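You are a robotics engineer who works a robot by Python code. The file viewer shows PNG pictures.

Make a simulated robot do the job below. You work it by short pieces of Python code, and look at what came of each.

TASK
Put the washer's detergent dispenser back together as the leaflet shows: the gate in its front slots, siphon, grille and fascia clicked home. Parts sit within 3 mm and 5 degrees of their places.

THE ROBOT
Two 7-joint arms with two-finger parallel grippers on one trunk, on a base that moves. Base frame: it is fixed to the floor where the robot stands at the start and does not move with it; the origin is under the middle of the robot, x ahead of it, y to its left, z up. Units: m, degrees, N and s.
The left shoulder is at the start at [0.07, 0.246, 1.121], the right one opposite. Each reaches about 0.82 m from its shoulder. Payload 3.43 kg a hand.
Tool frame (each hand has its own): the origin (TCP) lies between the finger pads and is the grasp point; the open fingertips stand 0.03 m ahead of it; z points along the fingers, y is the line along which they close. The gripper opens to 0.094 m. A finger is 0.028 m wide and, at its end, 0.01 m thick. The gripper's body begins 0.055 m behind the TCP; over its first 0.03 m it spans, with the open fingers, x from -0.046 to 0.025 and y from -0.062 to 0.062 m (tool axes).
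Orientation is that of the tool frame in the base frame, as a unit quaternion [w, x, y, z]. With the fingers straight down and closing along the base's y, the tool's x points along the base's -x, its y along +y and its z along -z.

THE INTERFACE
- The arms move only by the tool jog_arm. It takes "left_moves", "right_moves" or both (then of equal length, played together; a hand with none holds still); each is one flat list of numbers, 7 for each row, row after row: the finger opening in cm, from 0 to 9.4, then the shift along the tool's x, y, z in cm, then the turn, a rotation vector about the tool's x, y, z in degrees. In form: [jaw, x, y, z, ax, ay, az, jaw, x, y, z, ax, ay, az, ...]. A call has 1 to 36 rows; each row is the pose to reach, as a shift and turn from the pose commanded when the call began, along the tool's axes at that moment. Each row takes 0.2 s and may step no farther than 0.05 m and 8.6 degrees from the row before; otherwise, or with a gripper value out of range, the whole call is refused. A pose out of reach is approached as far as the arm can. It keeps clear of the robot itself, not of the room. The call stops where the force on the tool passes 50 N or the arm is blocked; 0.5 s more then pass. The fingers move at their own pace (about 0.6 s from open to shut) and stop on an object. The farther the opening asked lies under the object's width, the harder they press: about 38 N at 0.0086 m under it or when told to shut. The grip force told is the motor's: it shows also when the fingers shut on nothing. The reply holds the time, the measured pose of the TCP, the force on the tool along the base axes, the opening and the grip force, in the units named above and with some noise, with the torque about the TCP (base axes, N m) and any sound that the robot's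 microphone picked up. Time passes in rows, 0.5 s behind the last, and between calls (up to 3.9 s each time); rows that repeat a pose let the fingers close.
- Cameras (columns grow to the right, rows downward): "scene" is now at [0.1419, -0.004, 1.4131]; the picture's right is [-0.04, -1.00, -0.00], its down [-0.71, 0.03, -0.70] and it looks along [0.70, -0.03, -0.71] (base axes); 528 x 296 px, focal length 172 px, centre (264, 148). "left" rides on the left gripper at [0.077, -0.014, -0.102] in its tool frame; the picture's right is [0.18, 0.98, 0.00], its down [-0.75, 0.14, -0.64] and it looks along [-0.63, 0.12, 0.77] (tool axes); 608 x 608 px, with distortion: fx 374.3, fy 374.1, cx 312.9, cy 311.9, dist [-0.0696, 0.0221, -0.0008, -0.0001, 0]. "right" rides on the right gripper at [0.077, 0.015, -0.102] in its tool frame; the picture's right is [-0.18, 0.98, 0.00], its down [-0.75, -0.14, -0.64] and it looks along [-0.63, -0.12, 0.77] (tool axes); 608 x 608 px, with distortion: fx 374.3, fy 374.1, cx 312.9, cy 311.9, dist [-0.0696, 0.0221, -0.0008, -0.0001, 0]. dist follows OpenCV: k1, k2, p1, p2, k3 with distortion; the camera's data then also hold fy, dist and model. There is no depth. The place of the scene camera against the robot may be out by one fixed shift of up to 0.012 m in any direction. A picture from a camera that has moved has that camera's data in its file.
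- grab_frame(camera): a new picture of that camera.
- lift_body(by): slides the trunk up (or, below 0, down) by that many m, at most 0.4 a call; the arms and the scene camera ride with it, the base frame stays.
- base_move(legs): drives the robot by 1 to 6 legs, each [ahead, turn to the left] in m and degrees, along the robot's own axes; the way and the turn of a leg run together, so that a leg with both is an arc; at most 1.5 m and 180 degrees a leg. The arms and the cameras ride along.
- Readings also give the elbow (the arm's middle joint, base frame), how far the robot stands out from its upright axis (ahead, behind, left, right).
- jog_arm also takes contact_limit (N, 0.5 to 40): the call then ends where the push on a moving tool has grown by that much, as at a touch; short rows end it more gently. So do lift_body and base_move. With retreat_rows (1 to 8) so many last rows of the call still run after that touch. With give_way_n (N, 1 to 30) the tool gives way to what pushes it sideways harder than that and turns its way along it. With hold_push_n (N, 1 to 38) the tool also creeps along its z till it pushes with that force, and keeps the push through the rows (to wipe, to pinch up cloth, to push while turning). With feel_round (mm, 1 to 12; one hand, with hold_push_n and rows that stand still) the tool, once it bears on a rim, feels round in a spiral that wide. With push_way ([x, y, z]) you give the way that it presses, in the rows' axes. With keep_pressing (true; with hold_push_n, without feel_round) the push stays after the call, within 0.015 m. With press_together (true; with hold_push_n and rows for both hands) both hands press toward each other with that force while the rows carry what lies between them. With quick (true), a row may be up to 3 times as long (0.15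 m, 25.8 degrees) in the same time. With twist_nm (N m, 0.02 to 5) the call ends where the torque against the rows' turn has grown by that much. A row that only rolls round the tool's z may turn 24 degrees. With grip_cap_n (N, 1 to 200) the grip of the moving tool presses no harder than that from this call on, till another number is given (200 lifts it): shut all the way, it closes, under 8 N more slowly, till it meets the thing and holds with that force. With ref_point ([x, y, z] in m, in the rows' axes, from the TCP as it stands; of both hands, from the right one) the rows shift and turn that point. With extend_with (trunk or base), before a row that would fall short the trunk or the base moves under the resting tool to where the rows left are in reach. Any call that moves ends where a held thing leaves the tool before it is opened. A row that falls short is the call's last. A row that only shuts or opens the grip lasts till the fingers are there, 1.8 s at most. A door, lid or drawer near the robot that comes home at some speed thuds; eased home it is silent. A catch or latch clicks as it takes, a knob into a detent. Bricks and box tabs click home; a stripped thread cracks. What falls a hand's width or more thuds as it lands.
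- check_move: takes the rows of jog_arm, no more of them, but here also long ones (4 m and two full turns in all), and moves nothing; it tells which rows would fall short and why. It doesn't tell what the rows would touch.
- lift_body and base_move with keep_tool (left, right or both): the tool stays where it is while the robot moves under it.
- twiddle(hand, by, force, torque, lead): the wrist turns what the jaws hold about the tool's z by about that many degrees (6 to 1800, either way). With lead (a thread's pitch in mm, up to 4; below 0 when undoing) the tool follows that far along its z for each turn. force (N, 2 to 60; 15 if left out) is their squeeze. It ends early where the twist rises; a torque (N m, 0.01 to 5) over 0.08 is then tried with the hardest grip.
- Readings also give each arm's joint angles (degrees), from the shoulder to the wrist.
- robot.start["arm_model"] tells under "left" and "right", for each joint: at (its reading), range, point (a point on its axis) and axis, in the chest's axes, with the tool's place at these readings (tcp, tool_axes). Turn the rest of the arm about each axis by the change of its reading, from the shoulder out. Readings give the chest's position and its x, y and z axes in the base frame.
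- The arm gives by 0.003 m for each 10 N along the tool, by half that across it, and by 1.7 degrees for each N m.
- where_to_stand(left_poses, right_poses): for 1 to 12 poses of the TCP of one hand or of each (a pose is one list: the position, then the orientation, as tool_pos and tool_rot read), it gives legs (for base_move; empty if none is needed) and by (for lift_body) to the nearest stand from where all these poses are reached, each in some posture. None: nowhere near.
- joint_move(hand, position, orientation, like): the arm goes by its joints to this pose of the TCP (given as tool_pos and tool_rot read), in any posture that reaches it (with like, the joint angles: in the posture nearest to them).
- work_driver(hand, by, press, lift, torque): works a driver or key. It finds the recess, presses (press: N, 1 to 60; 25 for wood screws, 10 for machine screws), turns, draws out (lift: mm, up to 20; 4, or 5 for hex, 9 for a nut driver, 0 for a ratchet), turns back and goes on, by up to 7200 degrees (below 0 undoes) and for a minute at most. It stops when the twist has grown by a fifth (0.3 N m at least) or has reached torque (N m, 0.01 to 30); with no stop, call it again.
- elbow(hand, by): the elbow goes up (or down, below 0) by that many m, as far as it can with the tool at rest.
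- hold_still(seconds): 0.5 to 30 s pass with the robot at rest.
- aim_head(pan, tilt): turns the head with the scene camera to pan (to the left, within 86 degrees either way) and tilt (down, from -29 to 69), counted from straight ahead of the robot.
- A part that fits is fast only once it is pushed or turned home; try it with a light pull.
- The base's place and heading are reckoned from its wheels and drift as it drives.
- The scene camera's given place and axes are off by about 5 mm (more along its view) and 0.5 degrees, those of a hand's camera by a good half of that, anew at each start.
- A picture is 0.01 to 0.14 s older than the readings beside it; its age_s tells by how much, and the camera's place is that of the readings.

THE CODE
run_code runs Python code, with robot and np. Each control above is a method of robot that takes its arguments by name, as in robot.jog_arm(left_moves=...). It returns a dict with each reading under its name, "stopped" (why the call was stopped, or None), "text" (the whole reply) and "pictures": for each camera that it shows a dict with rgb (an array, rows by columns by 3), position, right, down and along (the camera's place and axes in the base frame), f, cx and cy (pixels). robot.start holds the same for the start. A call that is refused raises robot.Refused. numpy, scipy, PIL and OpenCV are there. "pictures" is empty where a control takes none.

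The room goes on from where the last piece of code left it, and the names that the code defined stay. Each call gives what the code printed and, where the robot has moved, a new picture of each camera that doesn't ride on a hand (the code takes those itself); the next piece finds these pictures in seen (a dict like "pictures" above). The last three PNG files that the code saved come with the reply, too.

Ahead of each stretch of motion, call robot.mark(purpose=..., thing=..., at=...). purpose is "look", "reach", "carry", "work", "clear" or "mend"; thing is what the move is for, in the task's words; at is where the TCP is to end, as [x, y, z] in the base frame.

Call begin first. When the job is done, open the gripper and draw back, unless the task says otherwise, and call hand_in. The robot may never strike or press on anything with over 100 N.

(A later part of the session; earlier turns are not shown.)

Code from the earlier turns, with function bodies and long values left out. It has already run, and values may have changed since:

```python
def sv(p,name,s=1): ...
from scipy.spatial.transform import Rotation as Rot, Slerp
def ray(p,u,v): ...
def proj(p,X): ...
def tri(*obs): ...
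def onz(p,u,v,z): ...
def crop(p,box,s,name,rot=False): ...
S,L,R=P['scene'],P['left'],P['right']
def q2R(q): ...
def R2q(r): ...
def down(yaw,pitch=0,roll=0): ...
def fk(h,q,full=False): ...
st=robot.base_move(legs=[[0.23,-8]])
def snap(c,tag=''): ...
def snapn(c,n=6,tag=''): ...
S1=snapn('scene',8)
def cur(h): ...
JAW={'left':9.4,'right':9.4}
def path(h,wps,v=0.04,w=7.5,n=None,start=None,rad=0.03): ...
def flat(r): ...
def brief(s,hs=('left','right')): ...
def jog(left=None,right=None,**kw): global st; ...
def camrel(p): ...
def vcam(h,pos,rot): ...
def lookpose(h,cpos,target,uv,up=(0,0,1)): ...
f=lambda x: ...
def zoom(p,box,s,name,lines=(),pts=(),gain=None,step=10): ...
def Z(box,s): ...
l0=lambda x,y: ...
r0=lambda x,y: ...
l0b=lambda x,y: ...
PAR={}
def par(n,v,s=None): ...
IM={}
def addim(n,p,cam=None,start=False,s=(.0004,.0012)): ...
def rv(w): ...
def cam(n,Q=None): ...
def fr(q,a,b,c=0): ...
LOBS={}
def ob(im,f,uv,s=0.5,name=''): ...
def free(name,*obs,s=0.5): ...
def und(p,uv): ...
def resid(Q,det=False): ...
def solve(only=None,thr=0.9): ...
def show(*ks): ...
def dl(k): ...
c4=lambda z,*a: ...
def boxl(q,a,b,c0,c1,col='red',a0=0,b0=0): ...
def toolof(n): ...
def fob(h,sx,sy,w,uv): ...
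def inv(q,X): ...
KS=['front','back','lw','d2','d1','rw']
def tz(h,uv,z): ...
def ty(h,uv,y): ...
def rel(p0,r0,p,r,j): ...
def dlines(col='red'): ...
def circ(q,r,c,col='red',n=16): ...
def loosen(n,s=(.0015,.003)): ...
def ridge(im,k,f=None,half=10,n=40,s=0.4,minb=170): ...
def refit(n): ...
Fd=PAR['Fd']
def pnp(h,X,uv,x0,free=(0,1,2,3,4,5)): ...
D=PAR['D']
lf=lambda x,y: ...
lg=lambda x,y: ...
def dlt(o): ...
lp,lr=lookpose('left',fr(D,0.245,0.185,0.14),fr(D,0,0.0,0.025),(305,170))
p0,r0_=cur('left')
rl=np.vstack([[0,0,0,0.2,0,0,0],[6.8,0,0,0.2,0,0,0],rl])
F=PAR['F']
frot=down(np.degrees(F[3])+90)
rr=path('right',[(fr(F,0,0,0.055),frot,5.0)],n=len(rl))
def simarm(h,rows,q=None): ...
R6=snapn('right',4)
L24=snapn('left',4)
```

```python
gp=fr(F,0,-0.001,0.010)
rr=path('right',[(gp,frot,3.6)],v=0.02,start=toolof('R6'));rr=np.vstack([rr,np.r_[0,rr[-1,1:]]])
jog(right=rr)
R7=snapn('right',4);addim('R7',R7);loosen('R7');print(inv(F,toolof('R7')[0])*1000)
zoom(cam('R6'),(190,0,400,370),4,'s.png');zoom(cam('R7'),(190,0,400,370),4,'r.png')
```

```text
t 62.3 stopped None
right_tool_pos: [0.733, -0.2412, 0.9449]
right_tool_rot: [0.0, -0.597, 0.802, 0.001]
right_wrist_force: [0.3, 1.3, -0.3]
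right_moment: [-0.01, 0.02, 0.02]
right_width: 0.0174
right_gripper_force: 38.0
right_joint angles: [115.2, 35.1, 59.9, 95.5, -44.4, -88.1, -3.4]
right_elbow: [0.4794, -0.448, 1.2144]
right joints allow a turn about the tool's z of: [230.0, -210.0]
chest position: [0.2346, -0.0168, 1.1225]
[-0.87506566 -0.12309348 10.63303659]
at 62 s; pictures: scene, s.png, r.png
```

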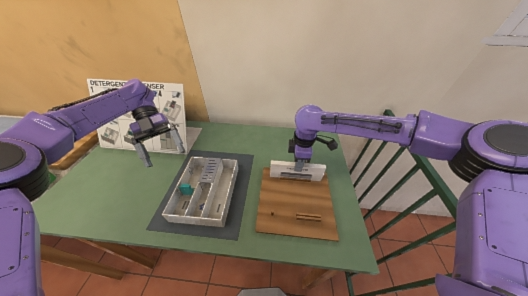

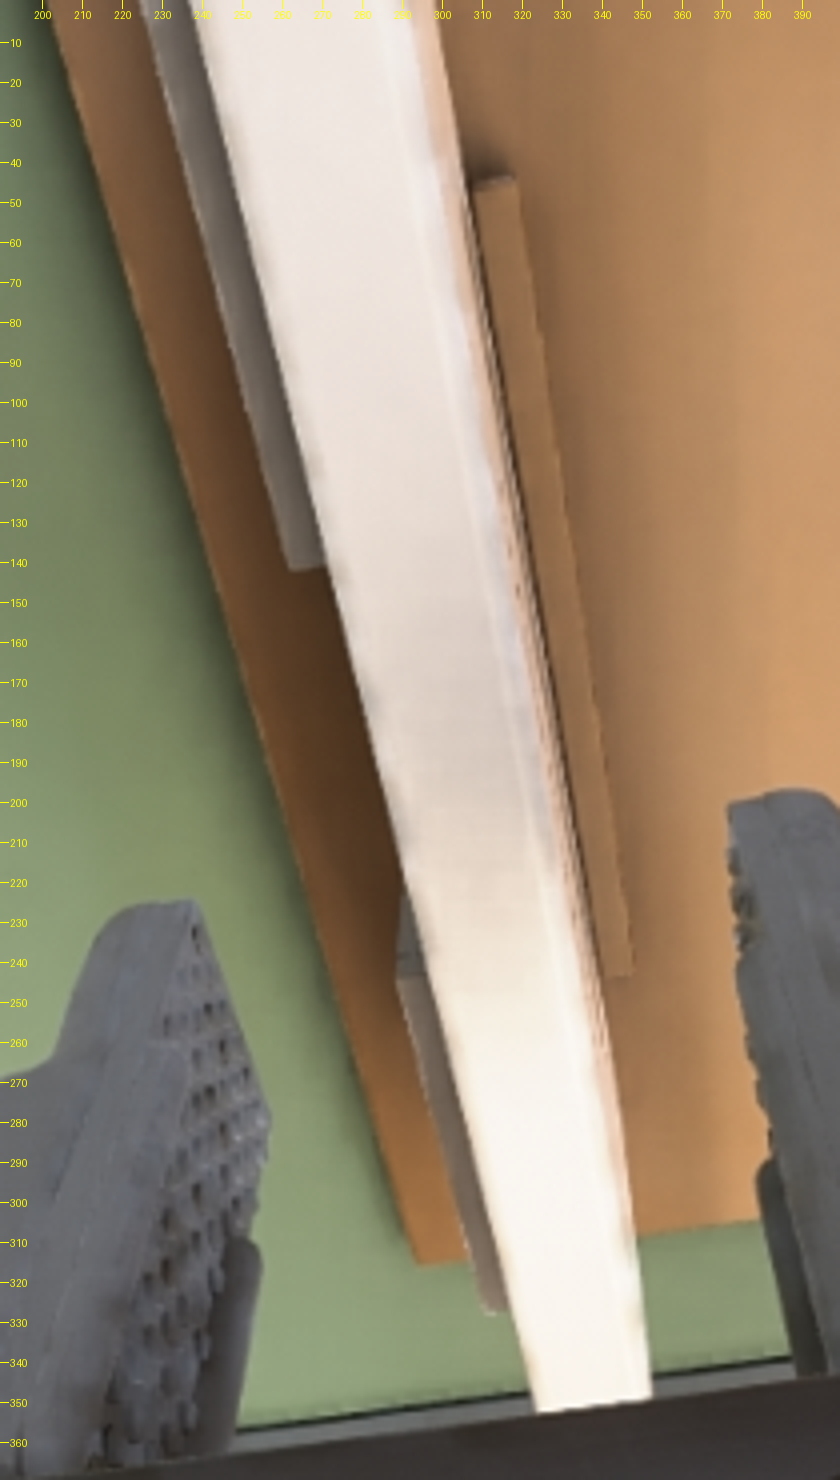

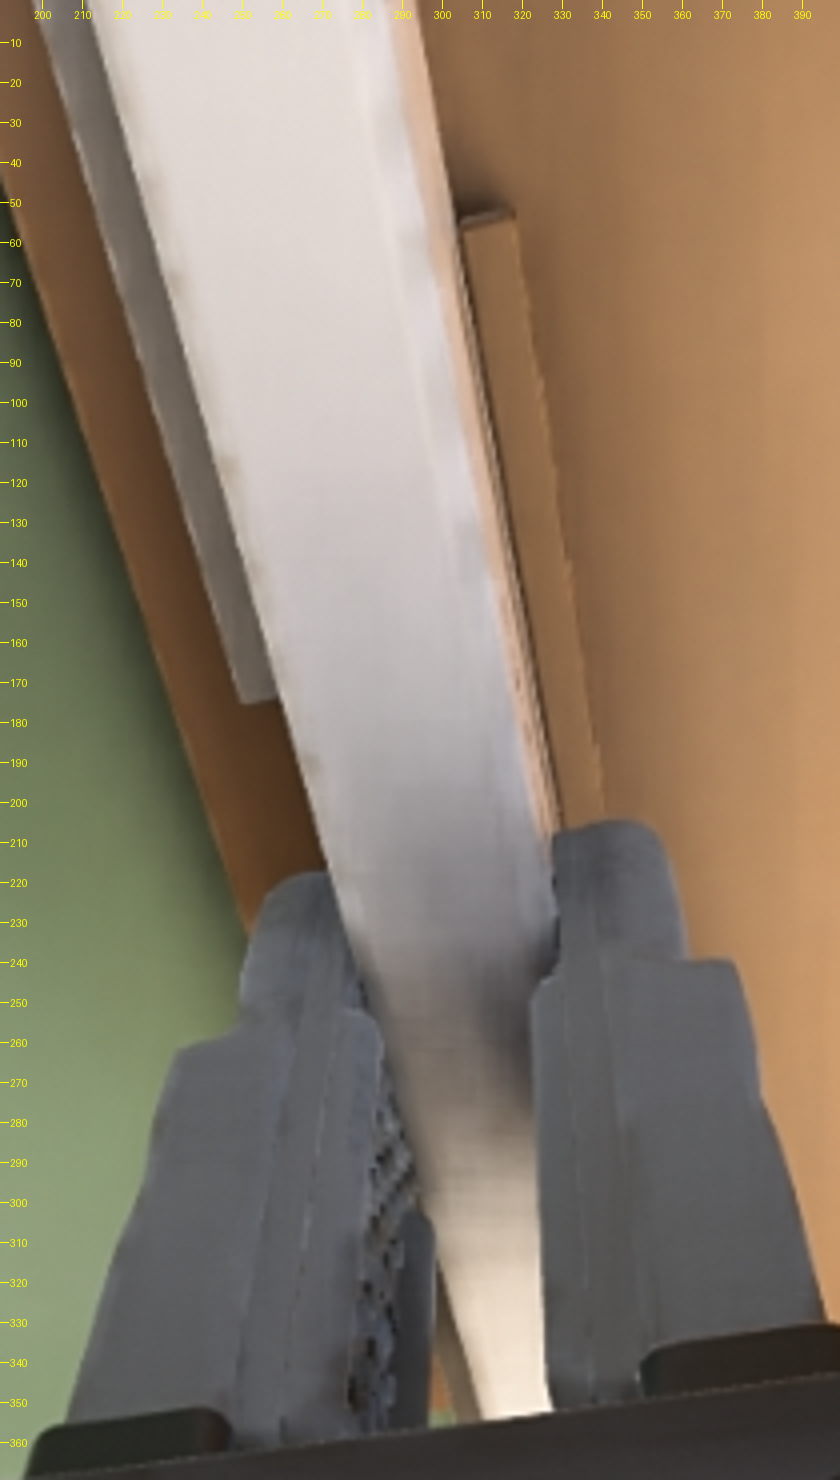

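```python
zj=Z((190,0),4)
X,e=tri((cam('R6'),*zj(289,573)),(cam('R7'),*zj(240,707)));print('hook corner',inv(F,X)*1000,e)
D=PAR['D'];p0,r0_=toolof('R7');tp=fr(D,-0.0105,0,0.103);trr=down(np.degrees(D[3])+90)
rr=path('right',[(p0+[0,0,0.078],r0_,0),(np.r_[tp[:2],1.022],trr,0),(tp,trr,0)],v=0.03,start=(p0,r0_),rad=0.025)
t=robot.check_move(right_moves=flat(rr))['text'];print(len(rr),t)
if 'every row' in t:
    robot.mark(purpose='carry',thing='fascia',at=list(fr(D,-0.0105,0,0.04)))
    jog(right=rr)
    R8=snapn('right',4);addim('R8',R8);loosen('R8');L25=snapn('left',6);addim('L25',L25);loosen('L25');print(inv(D,toolof('R8')[0])*1000)
    zoom(cam('R8'),(0,0,608,400),2,'r.png',lines=dlines(),step=50);zoom(cam('L25'),(175,70,415,290),6,'l.png')
```

```text
hook corner [ 19.13606424 -26.64839825 -34.11666971] [0.0006, 0.0006]
19 every row is in reach
t 66.6 stopped None
right_tool_pos: [0.6068, 0.1342, 1.0015]
right_tool_rot: [-0.001, -0.604, 0.797, -0.001]
right_wrist_force: [-0.8, 0.2, -0.8]
right_moment: [0.01, 0.0, -0.04]
right_width: 0.0175
right_gripper_force: 38.2
right_joint angles: [121.5, -19.5, 75.5, 74.8, -26.6, -91.1, 30.4]
right_elbow: [0.5146, -0.1806, 1.2552]
right joints allow a turn about the tool's z of: [0.0, -240.0]
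chest position: [0.2346, -0.0166, 1.1224]
[-10.40146449  -1.32539349 103.13476562]
at 67 s; pictures: scene, r.png, l.png
```

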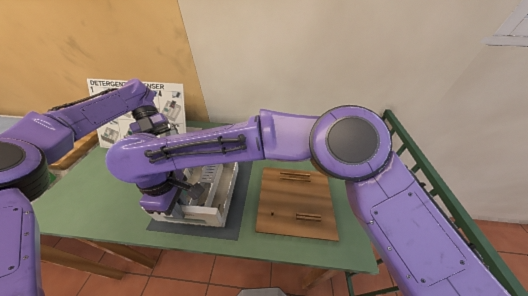

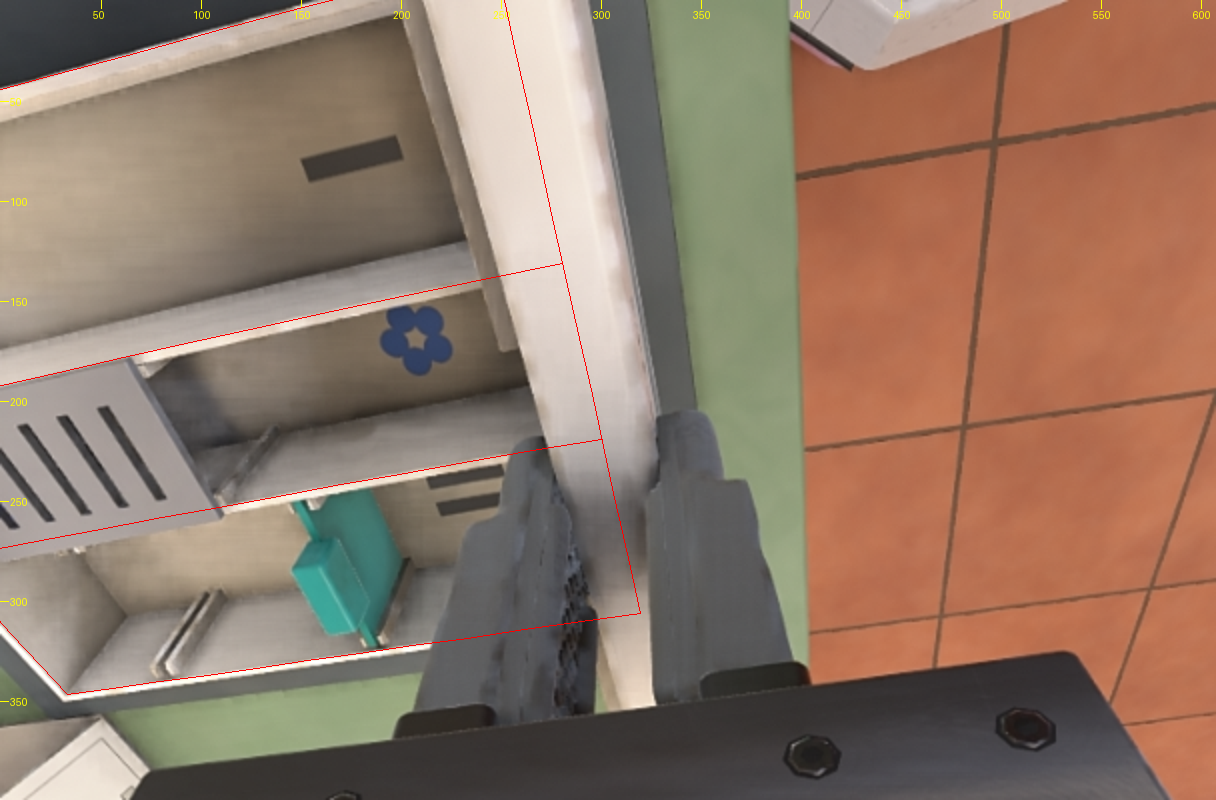

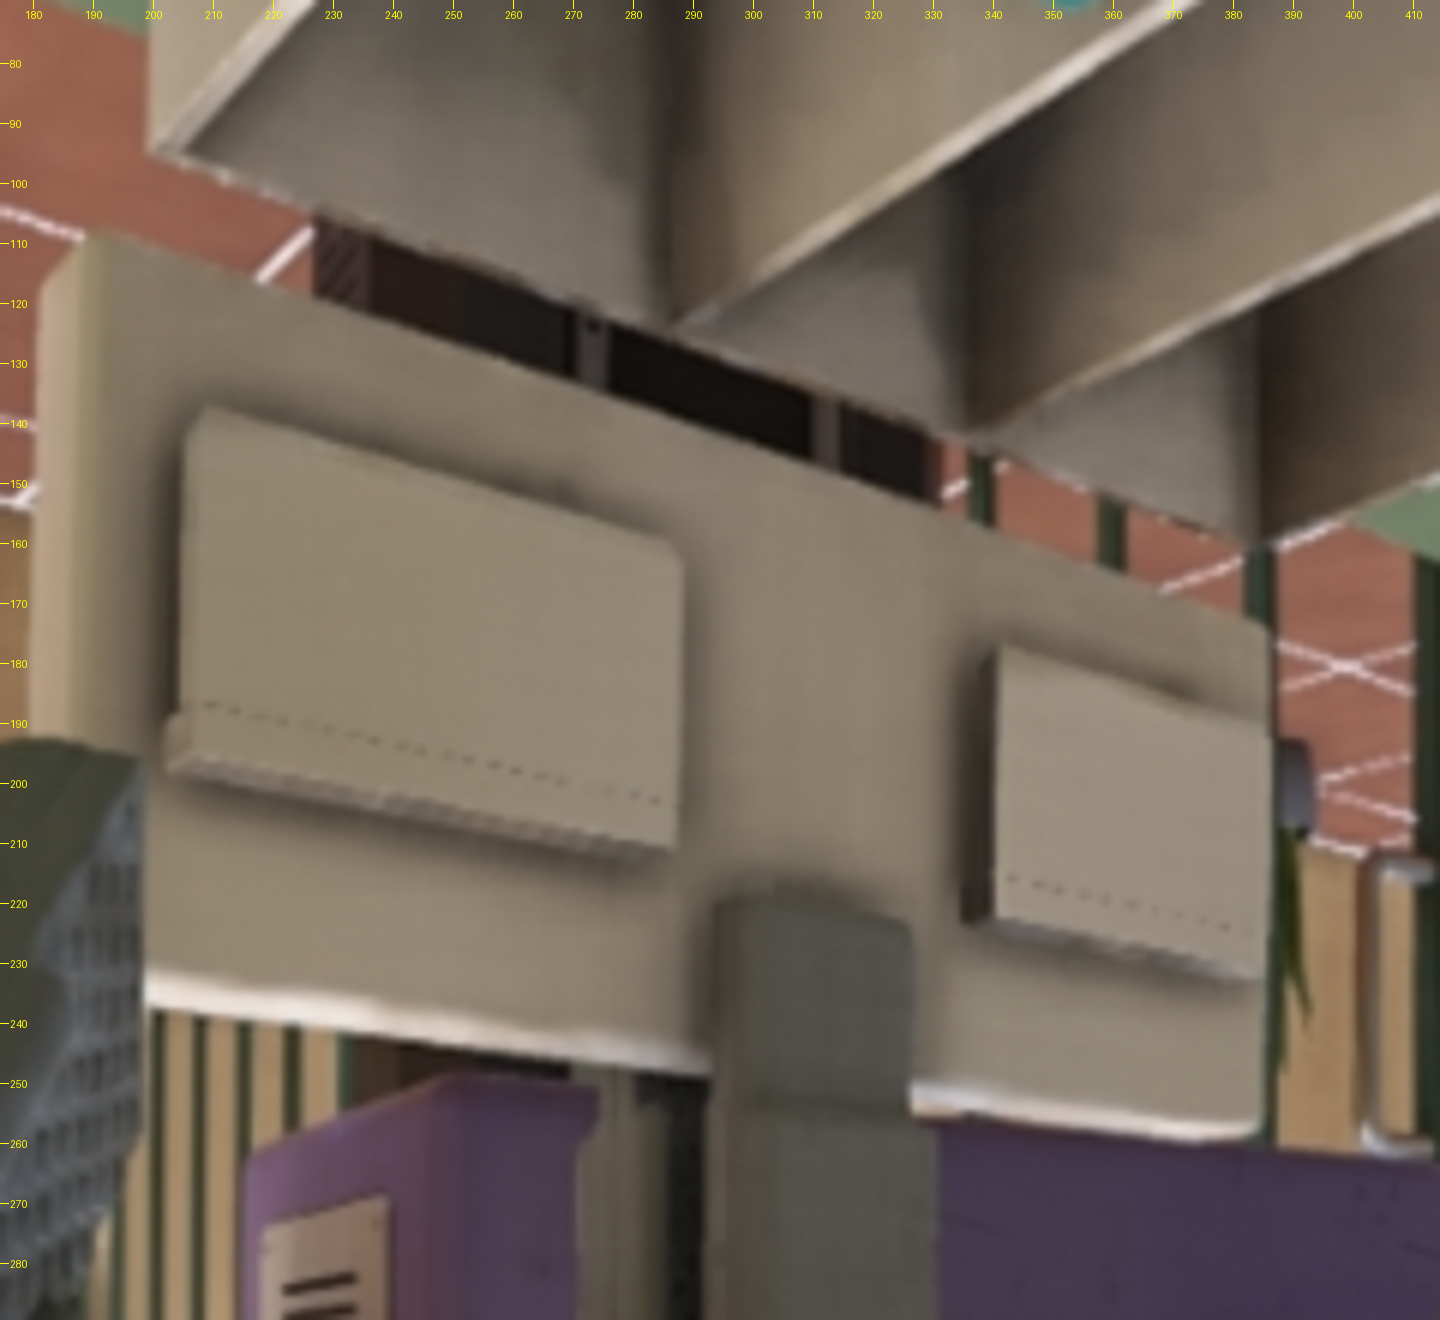

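```python
print([ridge('L24',k,minb=150) for k in KS]);print([ridge('L25',k,minb=140) for k in KS[1:]]);print([ridge('R8',k) for k in KS[1:]])
zoom(cam('L25'),(175,85,295,225),10,'l.png',gain=(40,180));zoom(cam('L25'),(280,115,400,265),10,'s.png',gain=(20,180));zoom(cam('R8'),(0,0,360,360),4,'r.png')
```

```text
[('front', 40, 3.63, -1.4), None, ('lw', 15, 3.02, -0.8), ('d2', 21, 3.13, -0.0), ('d1', 20, 3.42, 0.2), ('rw', 30, 3.99, 0.2)]
[None, ('lw', 14, 3.04, -0.9), ('d2', 17, 3.22, -0.1), ('d1', 15, 3.53, 0.2), ('rw', 23, 3.96, 0.3)]
[('back', 5, 3.41, 2.3), ('lw', 27, 3.0, -1.4), ('d2', 17, 2.72, -1.6), ('d1', 17, 2.71, -2.1), ('rw', 8, 2.85, -3.3)]
at 67 s; pictures: l.png, s.png, r.png
```

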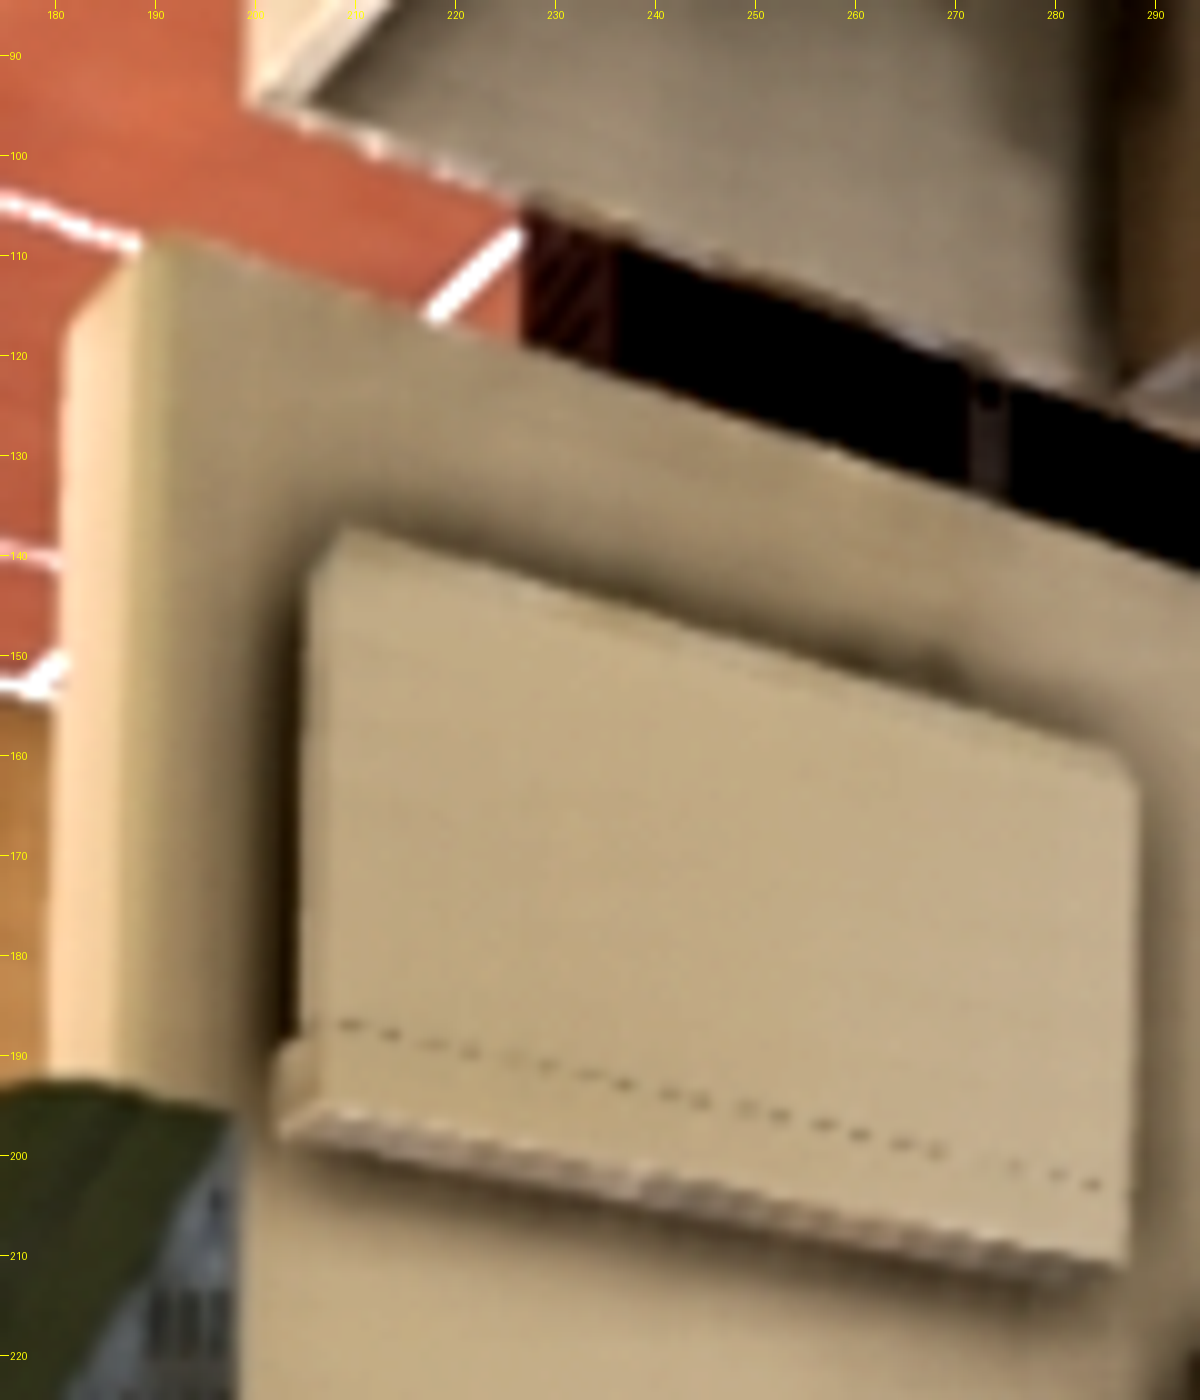

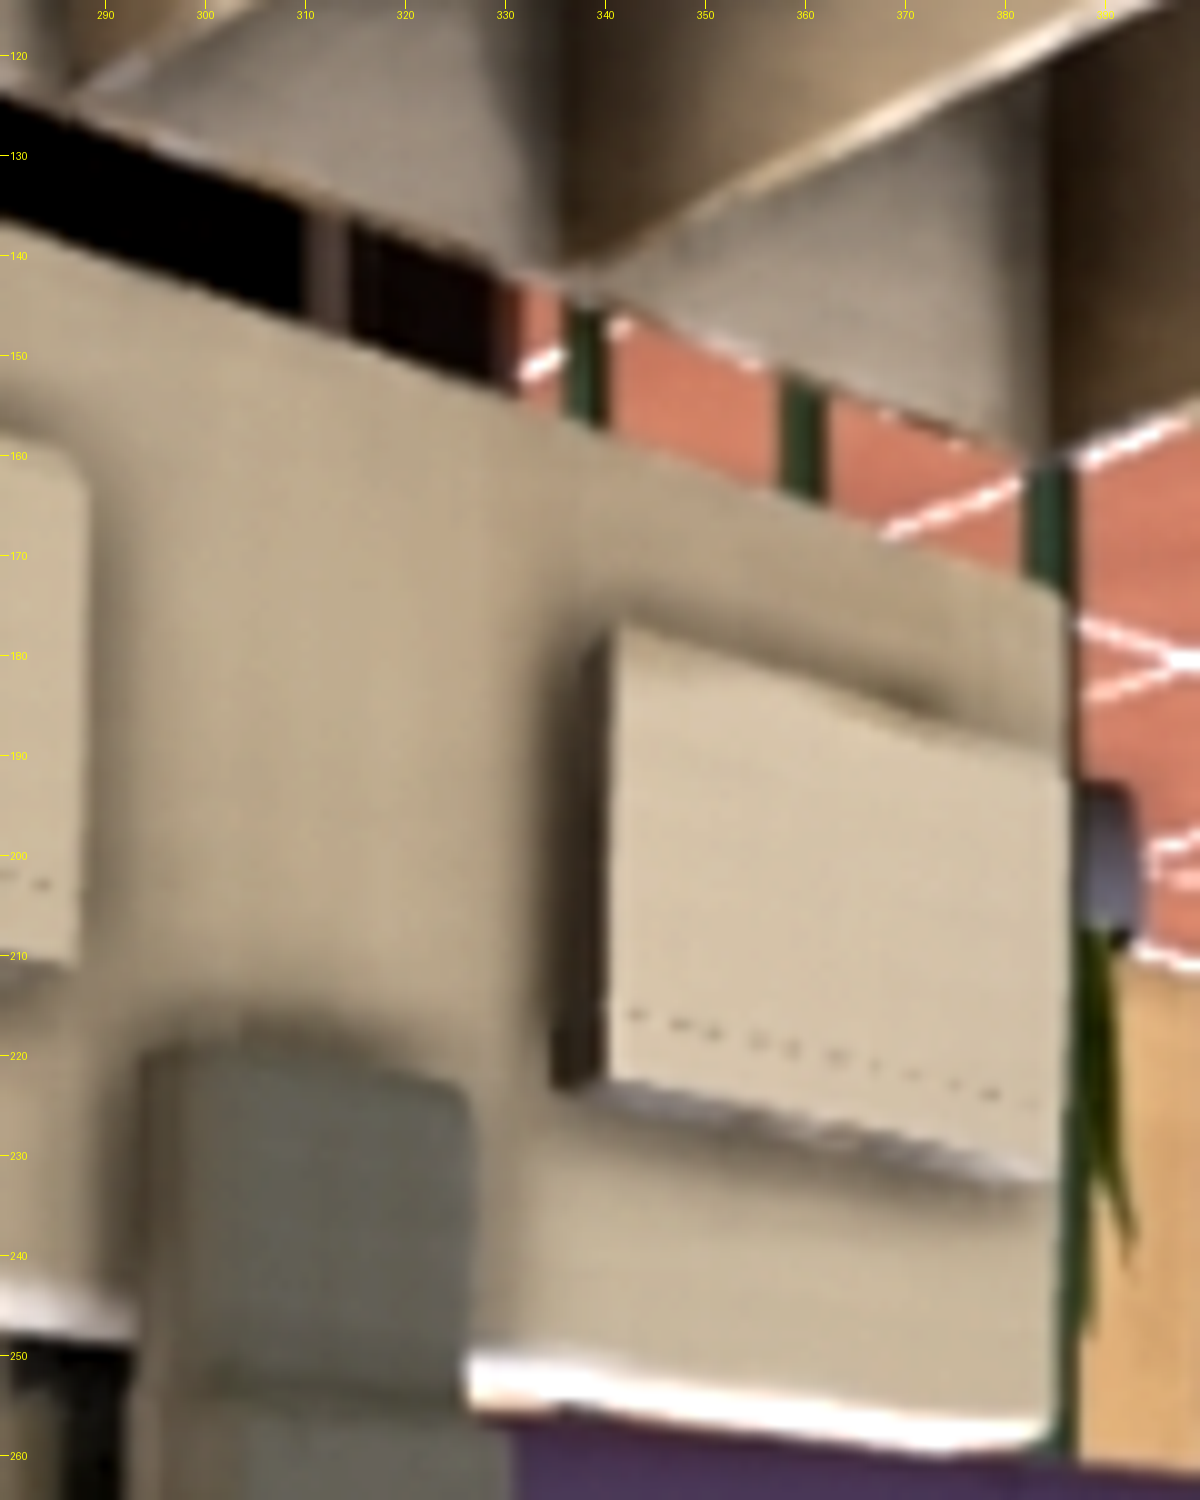

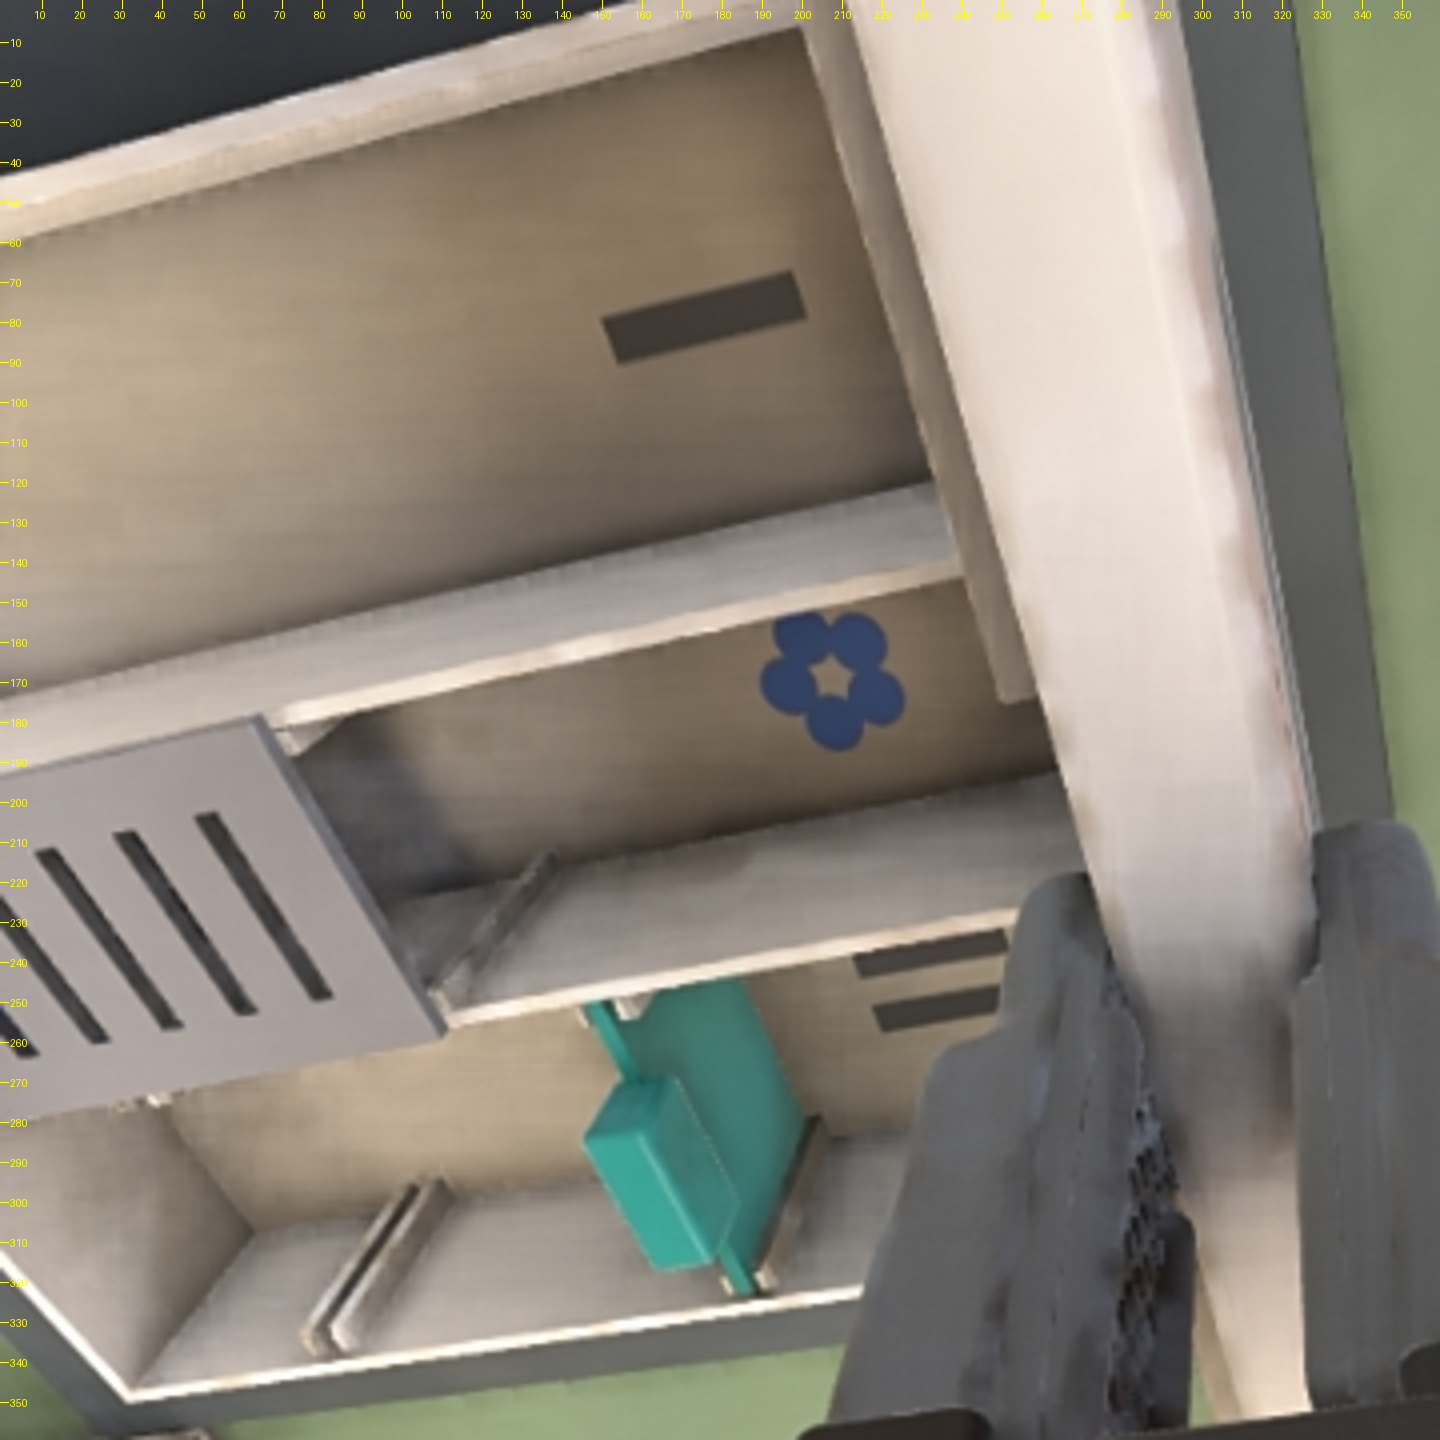

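```python
zk=Z((175,85),10);zm=Z((280,115),10);zn=Z((0,0),4)
LOBS[('L25','front')]=LOBS[('L24','front')];LOBS.pop(('R8','rw'),None)
def lob(im,name,f,uvs,s=0.5): LOBS[(im,name)]=(f,und(IM[im],uvs),s)
lob('R8','rwo',lambda Q:(fr(Q['D'],0,-Q['Dd'][1]-.0014),fr(Q['D'],.2,-Q['Dd'][1]-.0014)),[zn(0,176),zn(300,88),zn(625,0)],0.7)
free('flower',('L1',(842/2-.5,65/2-.5)),('L0',l0(698,647)),('L11',(137/2-.5,270/2-.5)),('R8',zn(831,679)))
free('Imark',('L0',c4(l0,(972,686),(998,696),(946,820),(916,810))),('R8',c4(zn,(601,318),(793,269),(808,317),(618,364))))
ob('R8',lambda Q:dl('lw')(Q)[1],zn(131,1396),0.6,'lw1')
par('Hk',[0.0155,0.024,0.0005,0.029,0.065],[.003,.01,.0005,.01,.01])
par('W',[-0.0105,0,0.0925,0,0,0],[.004,.004,.004,.02,.02,.02])
def wf(Q,a,b,c,k='W'):
    w=Q[k];return fr(Q['D'],*(w[:3]+rv(w[3:])@[a,b,c]))
def hb_(Q,n):
    _,W_,d1,d2=Q['Dd'];cl=Q['Hk'][2]+.0015;return {'l1':W_-cl,'l0':d2+cl,'r1':d1-cl,'r0':-W_+cl}[n]
def hp(Q,n,a=None,c=1): return (Q['Hk'][0] if a is None else a,hb_(Q,n),-Q['Hk'][c])
for n,a,c,uv in [('l1',None,1,zk(318,1098)),('l1',0.009,1,zk(272,1137)),('l0',None,1,zk(1127,1265)),('r1',None,1,zm(606,1076)),('r1',0.009,1,zm(550,1091)),('l1',0.009,3,zk(273,1052))]:
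    ob('L25',lambda Q,n=n,a=a,c=c:wf(Q,*hp(Q,n,a,c)),uv,0.5,'hook'+n)
for n,uvs in [('l0',[zk(1140,810),zk(1134,1050)]),('r1',[zm(613,670),zm(609,900)]),('r0',[zm(1070,810),zm(1064,1000)])]:
    lob('L25','e'+n,lambda Q,n=n:(wf(Q,*hp(Q,n,None,1)),wf(Q,*hp(Q,n,None,4))),uvs,0.4)
lob('L25','seam',lambda Q:(wf(Q,*hp(Q,'l1',None,3)),wf(Q,*hp(Q,'r0',None,3))),[zk(350,1025),zk(1092,1184),zm(637,1014),zm(993,1093)])
lob('L25','tip',lambda Q:(wf(Q,*hp(Q,'l1',None,4)),wf(Q,*hp(Q,'r0',None,4))),[zk(400,538),zk(1060,730),zm(660,634)],1)
lob('L25','bot',lambda Q:(wf(Q,.0087,-.1,-Q['Fd'][2]),wf(Q,.0087,.1,-Q['Fd'][2])),[zk(620,374),zk(1150,558),zm(480,392),zm(1000,570)])
lob('L25','top',lambda Q:(wf(Q,-.008,-.1,0),wf(Q,-.008,.1,0)),[Z((175,70),6)(420,1040),Z((175,70),6)(700,1073),zm(800,1438)])
ob('R8',lambda Q:wf(Q,*hp(Q,'r1')),zn(1001,707),0.5,'hookr1')
lob('R8','hookback',lambda Q:(wf(Q,*hp(Q,'r0')),wf(Q,*hp(Q,'l1'))),[zn(803,30),zn(932,480),zn(1212,1418)])
lob('R8','topback',lambda Q:(wf(Q,.009,-.1,-.002),wf(Q,.009,.1,-.002)),[zn(850,0),zn(1037,695),zn(1087,872),zn(1243,1415)])
for n,uv in [('r1',zj(289,573)),('l0',zj(396,980)),('l1',zj(483,1316))]: ob('R6',lambda Q,n=n:fr(Q['F'],*hp(Q,n)),uv,0.5,'hook'+n)
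lob('R6','hookback',lambda Q:(fr(Q['F'],*hp(Q,'r0')),fr(Q['F'],*hp(Q,'l1'))),[zj(138,0)])
lob('R6','topback',lambda Q:(fr(Q['F'],.009,-.1,-.002),fr(Q['F'],.009,.1,-.002)),[zj(188,0),zj(328,566),zj(425,975),zj(537,1410)])
ob('R6',lambda Q:fr(Q['B'],Q['Bd'][0],Q['Bd'][1]),zj(415,1264),0.7,'B11')
fob('right',1,1,.051,zj(727,804));fob('right',1,-1,.051,zj(196,899));fob('right',-1,-1,.051,zj(273,1118))
solve(thr=1.0);show('W','Hk','Fd','iR8','iL25','cright','D');D=PAR['D'];print('W mm/deg',PAR['W'][:3]*1000,np.degrees(PAR['W'][3:]))
p8,r8=toolof('R8');print(inv(D,p8)*1000,(r8.inv()*down(np.degrees(D[3])+90)).as_rotvec(degrees=True))
```

```text
rms 0.332
  res L0 B-11 [ 0.34 -1.05]
  res R3 Tt11 [1.01 0.49]
  res R3 F-1-10 [-1.04  0.52]
W [-0.0139 -0.0011  0.0923 -0.0074 -0.0128 -0.0007] +- [0.0003 0.0002 0.0003 0.0018 0.0068 0.0015]
Hk [0.017  0.0239 0.0005 0.0295 0.0632] +- [0.0001 0.0003 0.0001 0.0003 0.0005]
Fd [0.0084 0.0991 0.0835] +- [0.0002 0.0003 0.0003]
iR8 [ 0.0032 -0.0006  0.     -0.0004 -0.0026  0.002 ] +- [0.0006 0.0006 0.0006 0.0019 0.0017 0.0017]
iL25 [ 0.0007 -0.0013  0.0004 -0.0024 -0.0003  0.0014] +- [0.0006 0.0005 0.0007 0.0012 0.0016 0.0014]
cright [ 0.0007  0.003  -0.0011 -0.0082  0.002   0.0011] +- [0.0004 0.0005 0.0007 0.0015 0.0014 0.0015]
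D [ 0.6175  0.132   0.8982 -0.2776] +- [0.0003 0.0003 0.0007 0.0012]
W mm/deg [-13.94341668  -1.07318698  92.3253221 ] [-0.42401082 -0.73208319 -0.0418928 ]
[-13.45232942  -1.70212181 102.32574416] [-0.0079586  -0.17648602  0.02149566]
at 67 s; pictures: none, as the robot has not moved
```

```python
ea=fr(D,1,0)-D[:3];eb=fr(D,0,1)-D[:3];ez=np.array([0,0,1.])
rt=Rot.from_rotvec(ea*np.radians(0.35))*r8
mk=lambda L_,p,r,rt,j=0:np.array([rel(p,r,p+(ea*a+eb*b+ez*c)/1000,rt,j) for a,b,c in L_])
print(robot.check_move(right_moves=flat(mk([(2.5,1,-30),(2.5,1,-70)],p8,r8,rt)))['text'])
jog(right=mk([(0.8,0.5,-6),(1.8,1.0,-15),(2.45,1.0,-22),(2.45,1.0,-25)],p8,r8,rt),contact_limit=6)
R9=snapn('right',4);addim('R9',R9);loosen('R9',(.003,.004));L26=snapn('left',6);addim('L26',L26);loosen('L26')
PAR['iR9']=PAR['iR8'].copy();PAR['iL26']=PAR['iL25'].copy()
zoom(cam('L26'),(175,60,415,250),6,'l.png');zoom(cam('R9'),(0,0,360,360),4,'r.png',pts=[PAR['flower'],PAR['Imark']],lines=dlines())
```

```text
every row is in reach
t 68.1 stopped None
right_tool_pos: [0.6091, 0.1341, 0.9728]
right_tool_rot: [0.001, -0.603, 0.798, 0.001]
right_wrist_force: [0.3, 0.4, -1.5]
right_moment: [-0.02, 0.0, 0.04]
right_width: 0.0175
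right_gripper_force: 38.3
right_joint angles: [119.4, -19.9, 73.0, 75.8, -29.8, -86.7, 29.1]
right_elbow: [0.5187, -0.1789, 1.2455]
right joints allow a turn about the tool's z of: [0.0, -230.0]
chest position: [0.2347, -0.0165, 1.1224]
at 68 s; pictures: scene, l.png, r.png
```

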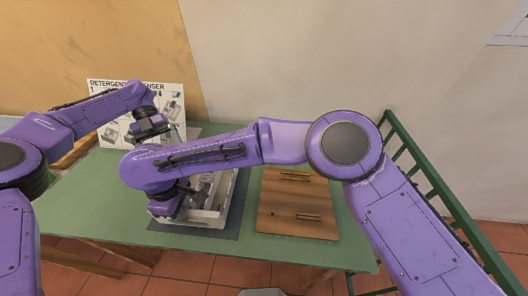

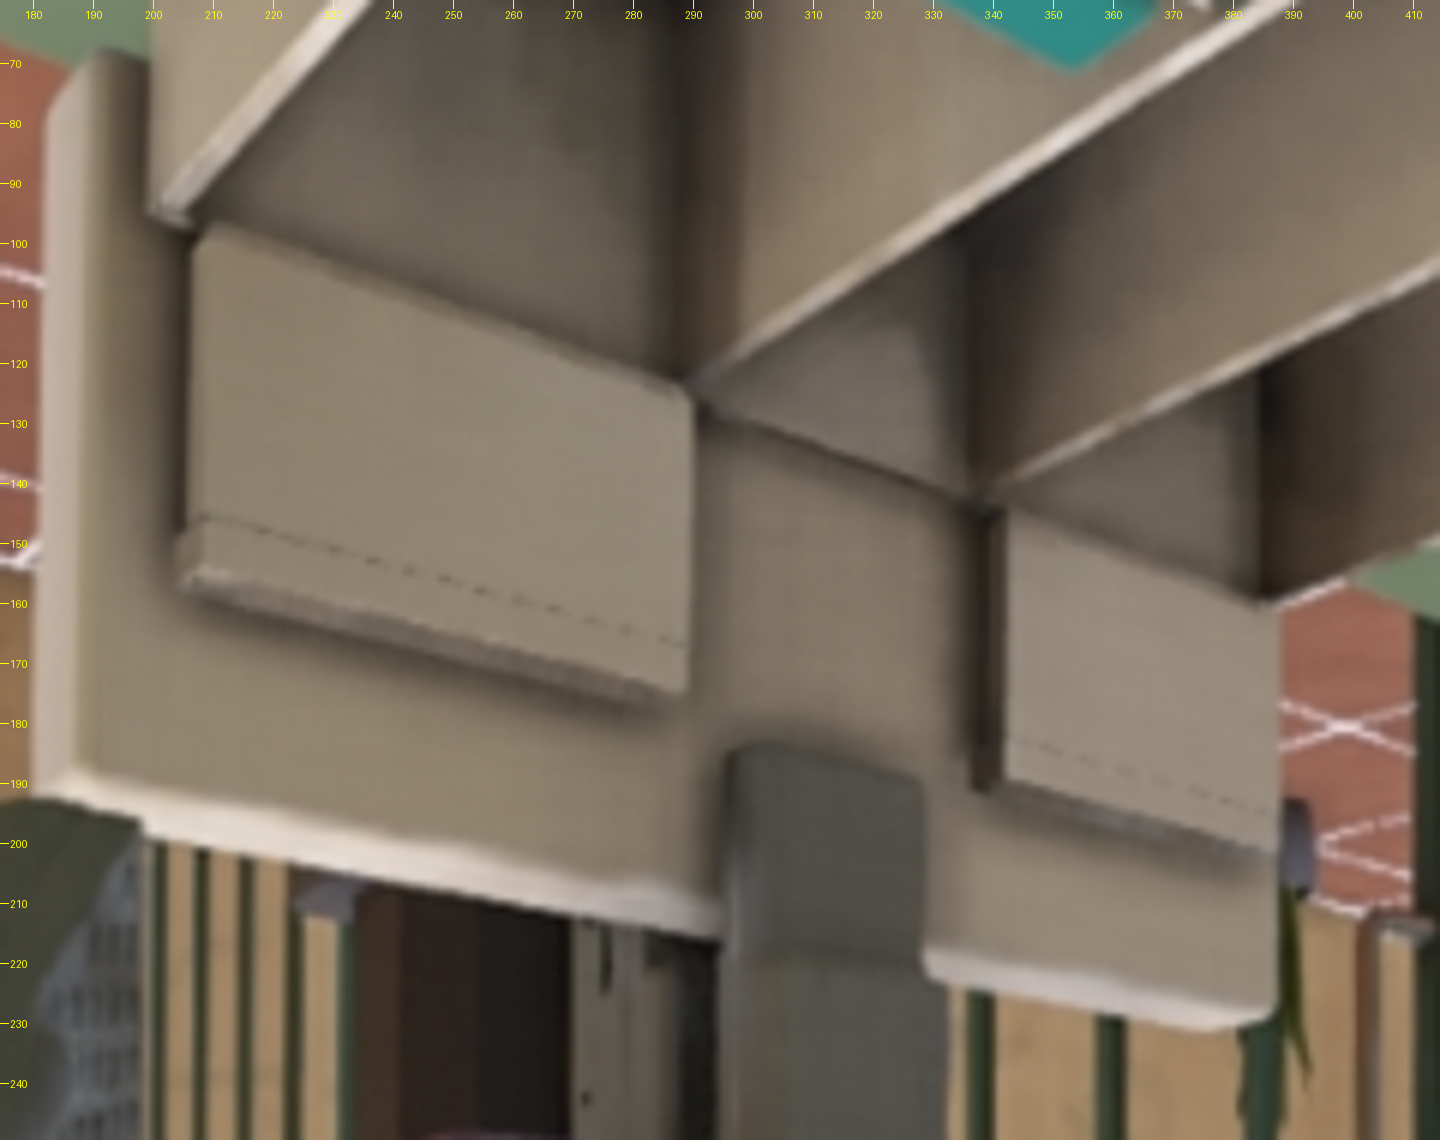

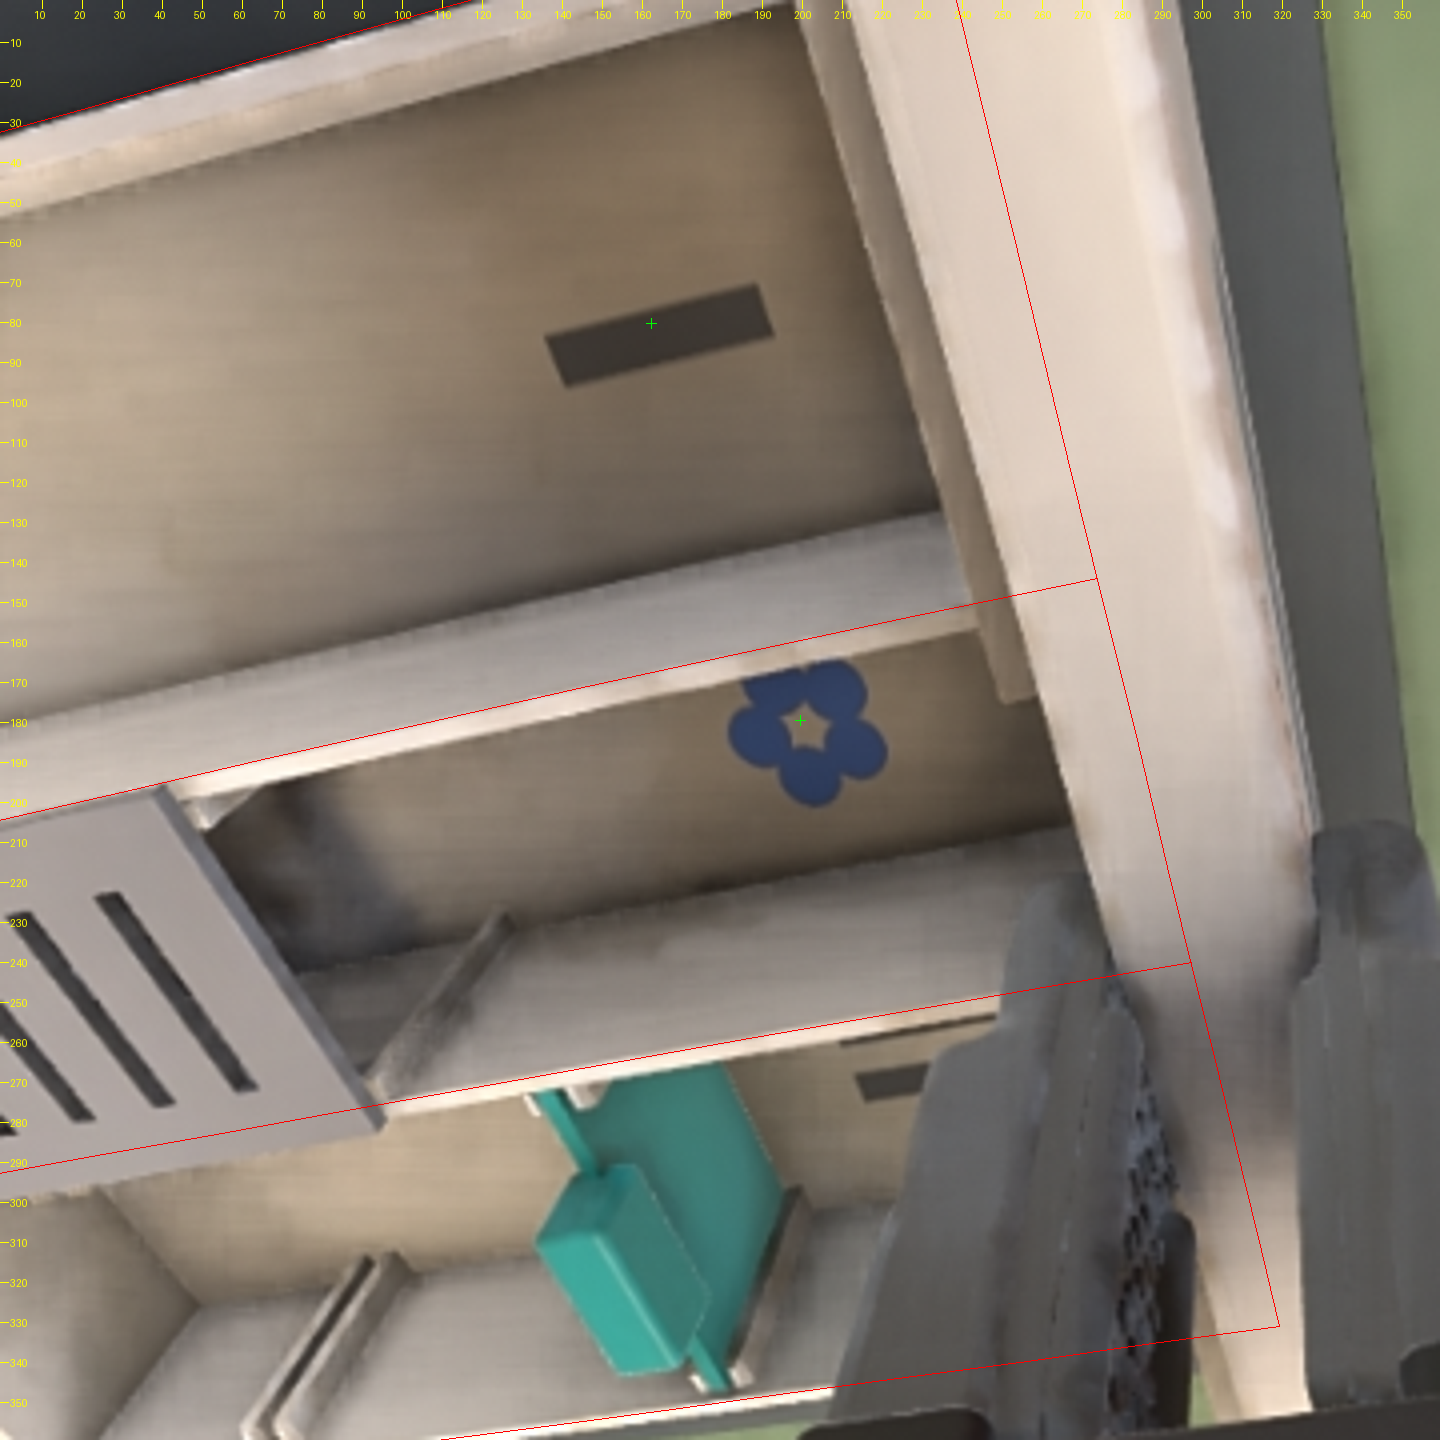

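```python
free('flower',('R9',zn(806,729)));free('Imark',('R9',c4(zn,(543,337),(758,283),(776,336),(565,388))))
lob('R9','rwo',LOBS[('R8','rwo')][0],[zn(0,137),zn(487,0)],0.7)
for i in range(2): solve(['iR9'],thr=3);print([ridge('R9',k) for k in ['lw','d1','d2']])
solve(['iR9'],thr=1.2);p9,r9=toolof('R9');print(inv(D,p9)*1000,(r9.inv()*down(np.degrees(D[3])+90)).as_rotvec(degrees=True))
def held(X,p,r): return (inv(D,p+r.apply(r8.inv().apply(wf(PAR,*X)-p8)))*1000).round(2)
for X in [(0,0,0),(0,0,-.03),(0,0,-.063),(0,.09,-.063),(0,-.09,-.063)]: print(X,held(X,p9,r9))
zo=Z((175,60),6)
for n,uv in [('l1',(200,568)),('l0',(689,693)),('r1',(1004,778)),('r0',(1279,855))]:
    print(n,proj(cam('L25'),fr(D,*held(hp(PAR,n),p9,r9)/1000))[0]-zo(*uv))
```

```text
rms 0.332
[('lw', 27, 2.93, 0.1), ('d1', 16, 2.75, 0.0), ('d2', 17, 2.81, 0.1)]
rms 0.332
[('lw', 27, 2.95, -0.0), ('d1', 16, 2.78, -0.0), ('d2', 17, 2.8, 0.0)]
rms 0.332
[-10.92450659  -1.52735617  75.15586182] [0.04427459 0.18617607 0.03843295]
(0, 0, 0) [-11.42  -0.84  65.16]
(0, 0, -0.03) [-11.07  -0.87  35.16]
(0, 0, -0.063) [-10.68  -0.9    2.16]
(0, 0.09, -0.063) [-10.63  89.1    2.07]
(0, -0.09, -0.063) [-10.72 -90.9    2.26]
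l1 [ 0.24897703 -0.24035902]
l0 [-0.30865624  0.13729318]
r1 [0.24189326 0.29909539]
r0 [-0.14908801  0.01757215]
at 68 s; pictures: none, as the robot has not moved
```

```python
robot.mark(purpose='work',thing='fascia',at=list(fr(D,-0.011,0,0.0395)))
jog(right=mk([(0,1.1,-0.7),(0,1.0,-3.5),(0,0.9,-12),(0,0.9,-25),(0,0.9,-33),(0,0.9,-36),(0,0.9,-39),(0,0.9,-42),(0,0.9,-45)],p9,r9,r9),contact_limit=16)
R10=snapn('right',4);addim('R10',R10);loosen('R10',(.003,.004));L27=snapn('left',6);addim('L27',L27);loosen('L27');PAR['iL27']=PAR['iL25'].copy()
print(inv(D,toolof('R10')[0])*1000)
zoom(cam('L27'),(170,0,420,220),6,'l.png');zoom(cam('R10'),(0,0,608,400),2,'r.png',pts=[PAR['flower'],PAR['Imark']],lines=dlines(),step=50)
```

```text
t 71.2 stopped stopped in row 9 (right hand): the force on the tool changed by as much as was asked; the commanded pose now lies on the row's line, as far along as the tool got
right_tool_pos: [0.6101, 0.1347, 0.9394]
right_tool_rot: [0.0, -0.603, 0.798, 0.003]
right_wrist_force: [-0.2, -2.5, 0.1]
right_moment: [0.04, 0.24, -0.03]
right_width: 0.0175
right_gripper_force: 38.0
right_joint angles: [113.0, -20.5, 72.5, 75.5, -36.3, -85.8, 30.8]
right_elbow: [0.5269, -0.1787, 1.2177]
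right joints allow a turn about the tool's z of: [0.0, -230.0]
chest position: [0.2343, -0.0171, 1.1221]
heard: snap
stopped in row 9 (right hand): the force on the tool changed by as much as was asked; the commanded pose now lies on the row's line, as far along as the tool got
[-7.77052815  0.61914213 39.69311664]
at 71 s; pictures: scene, l.png, r.png
```

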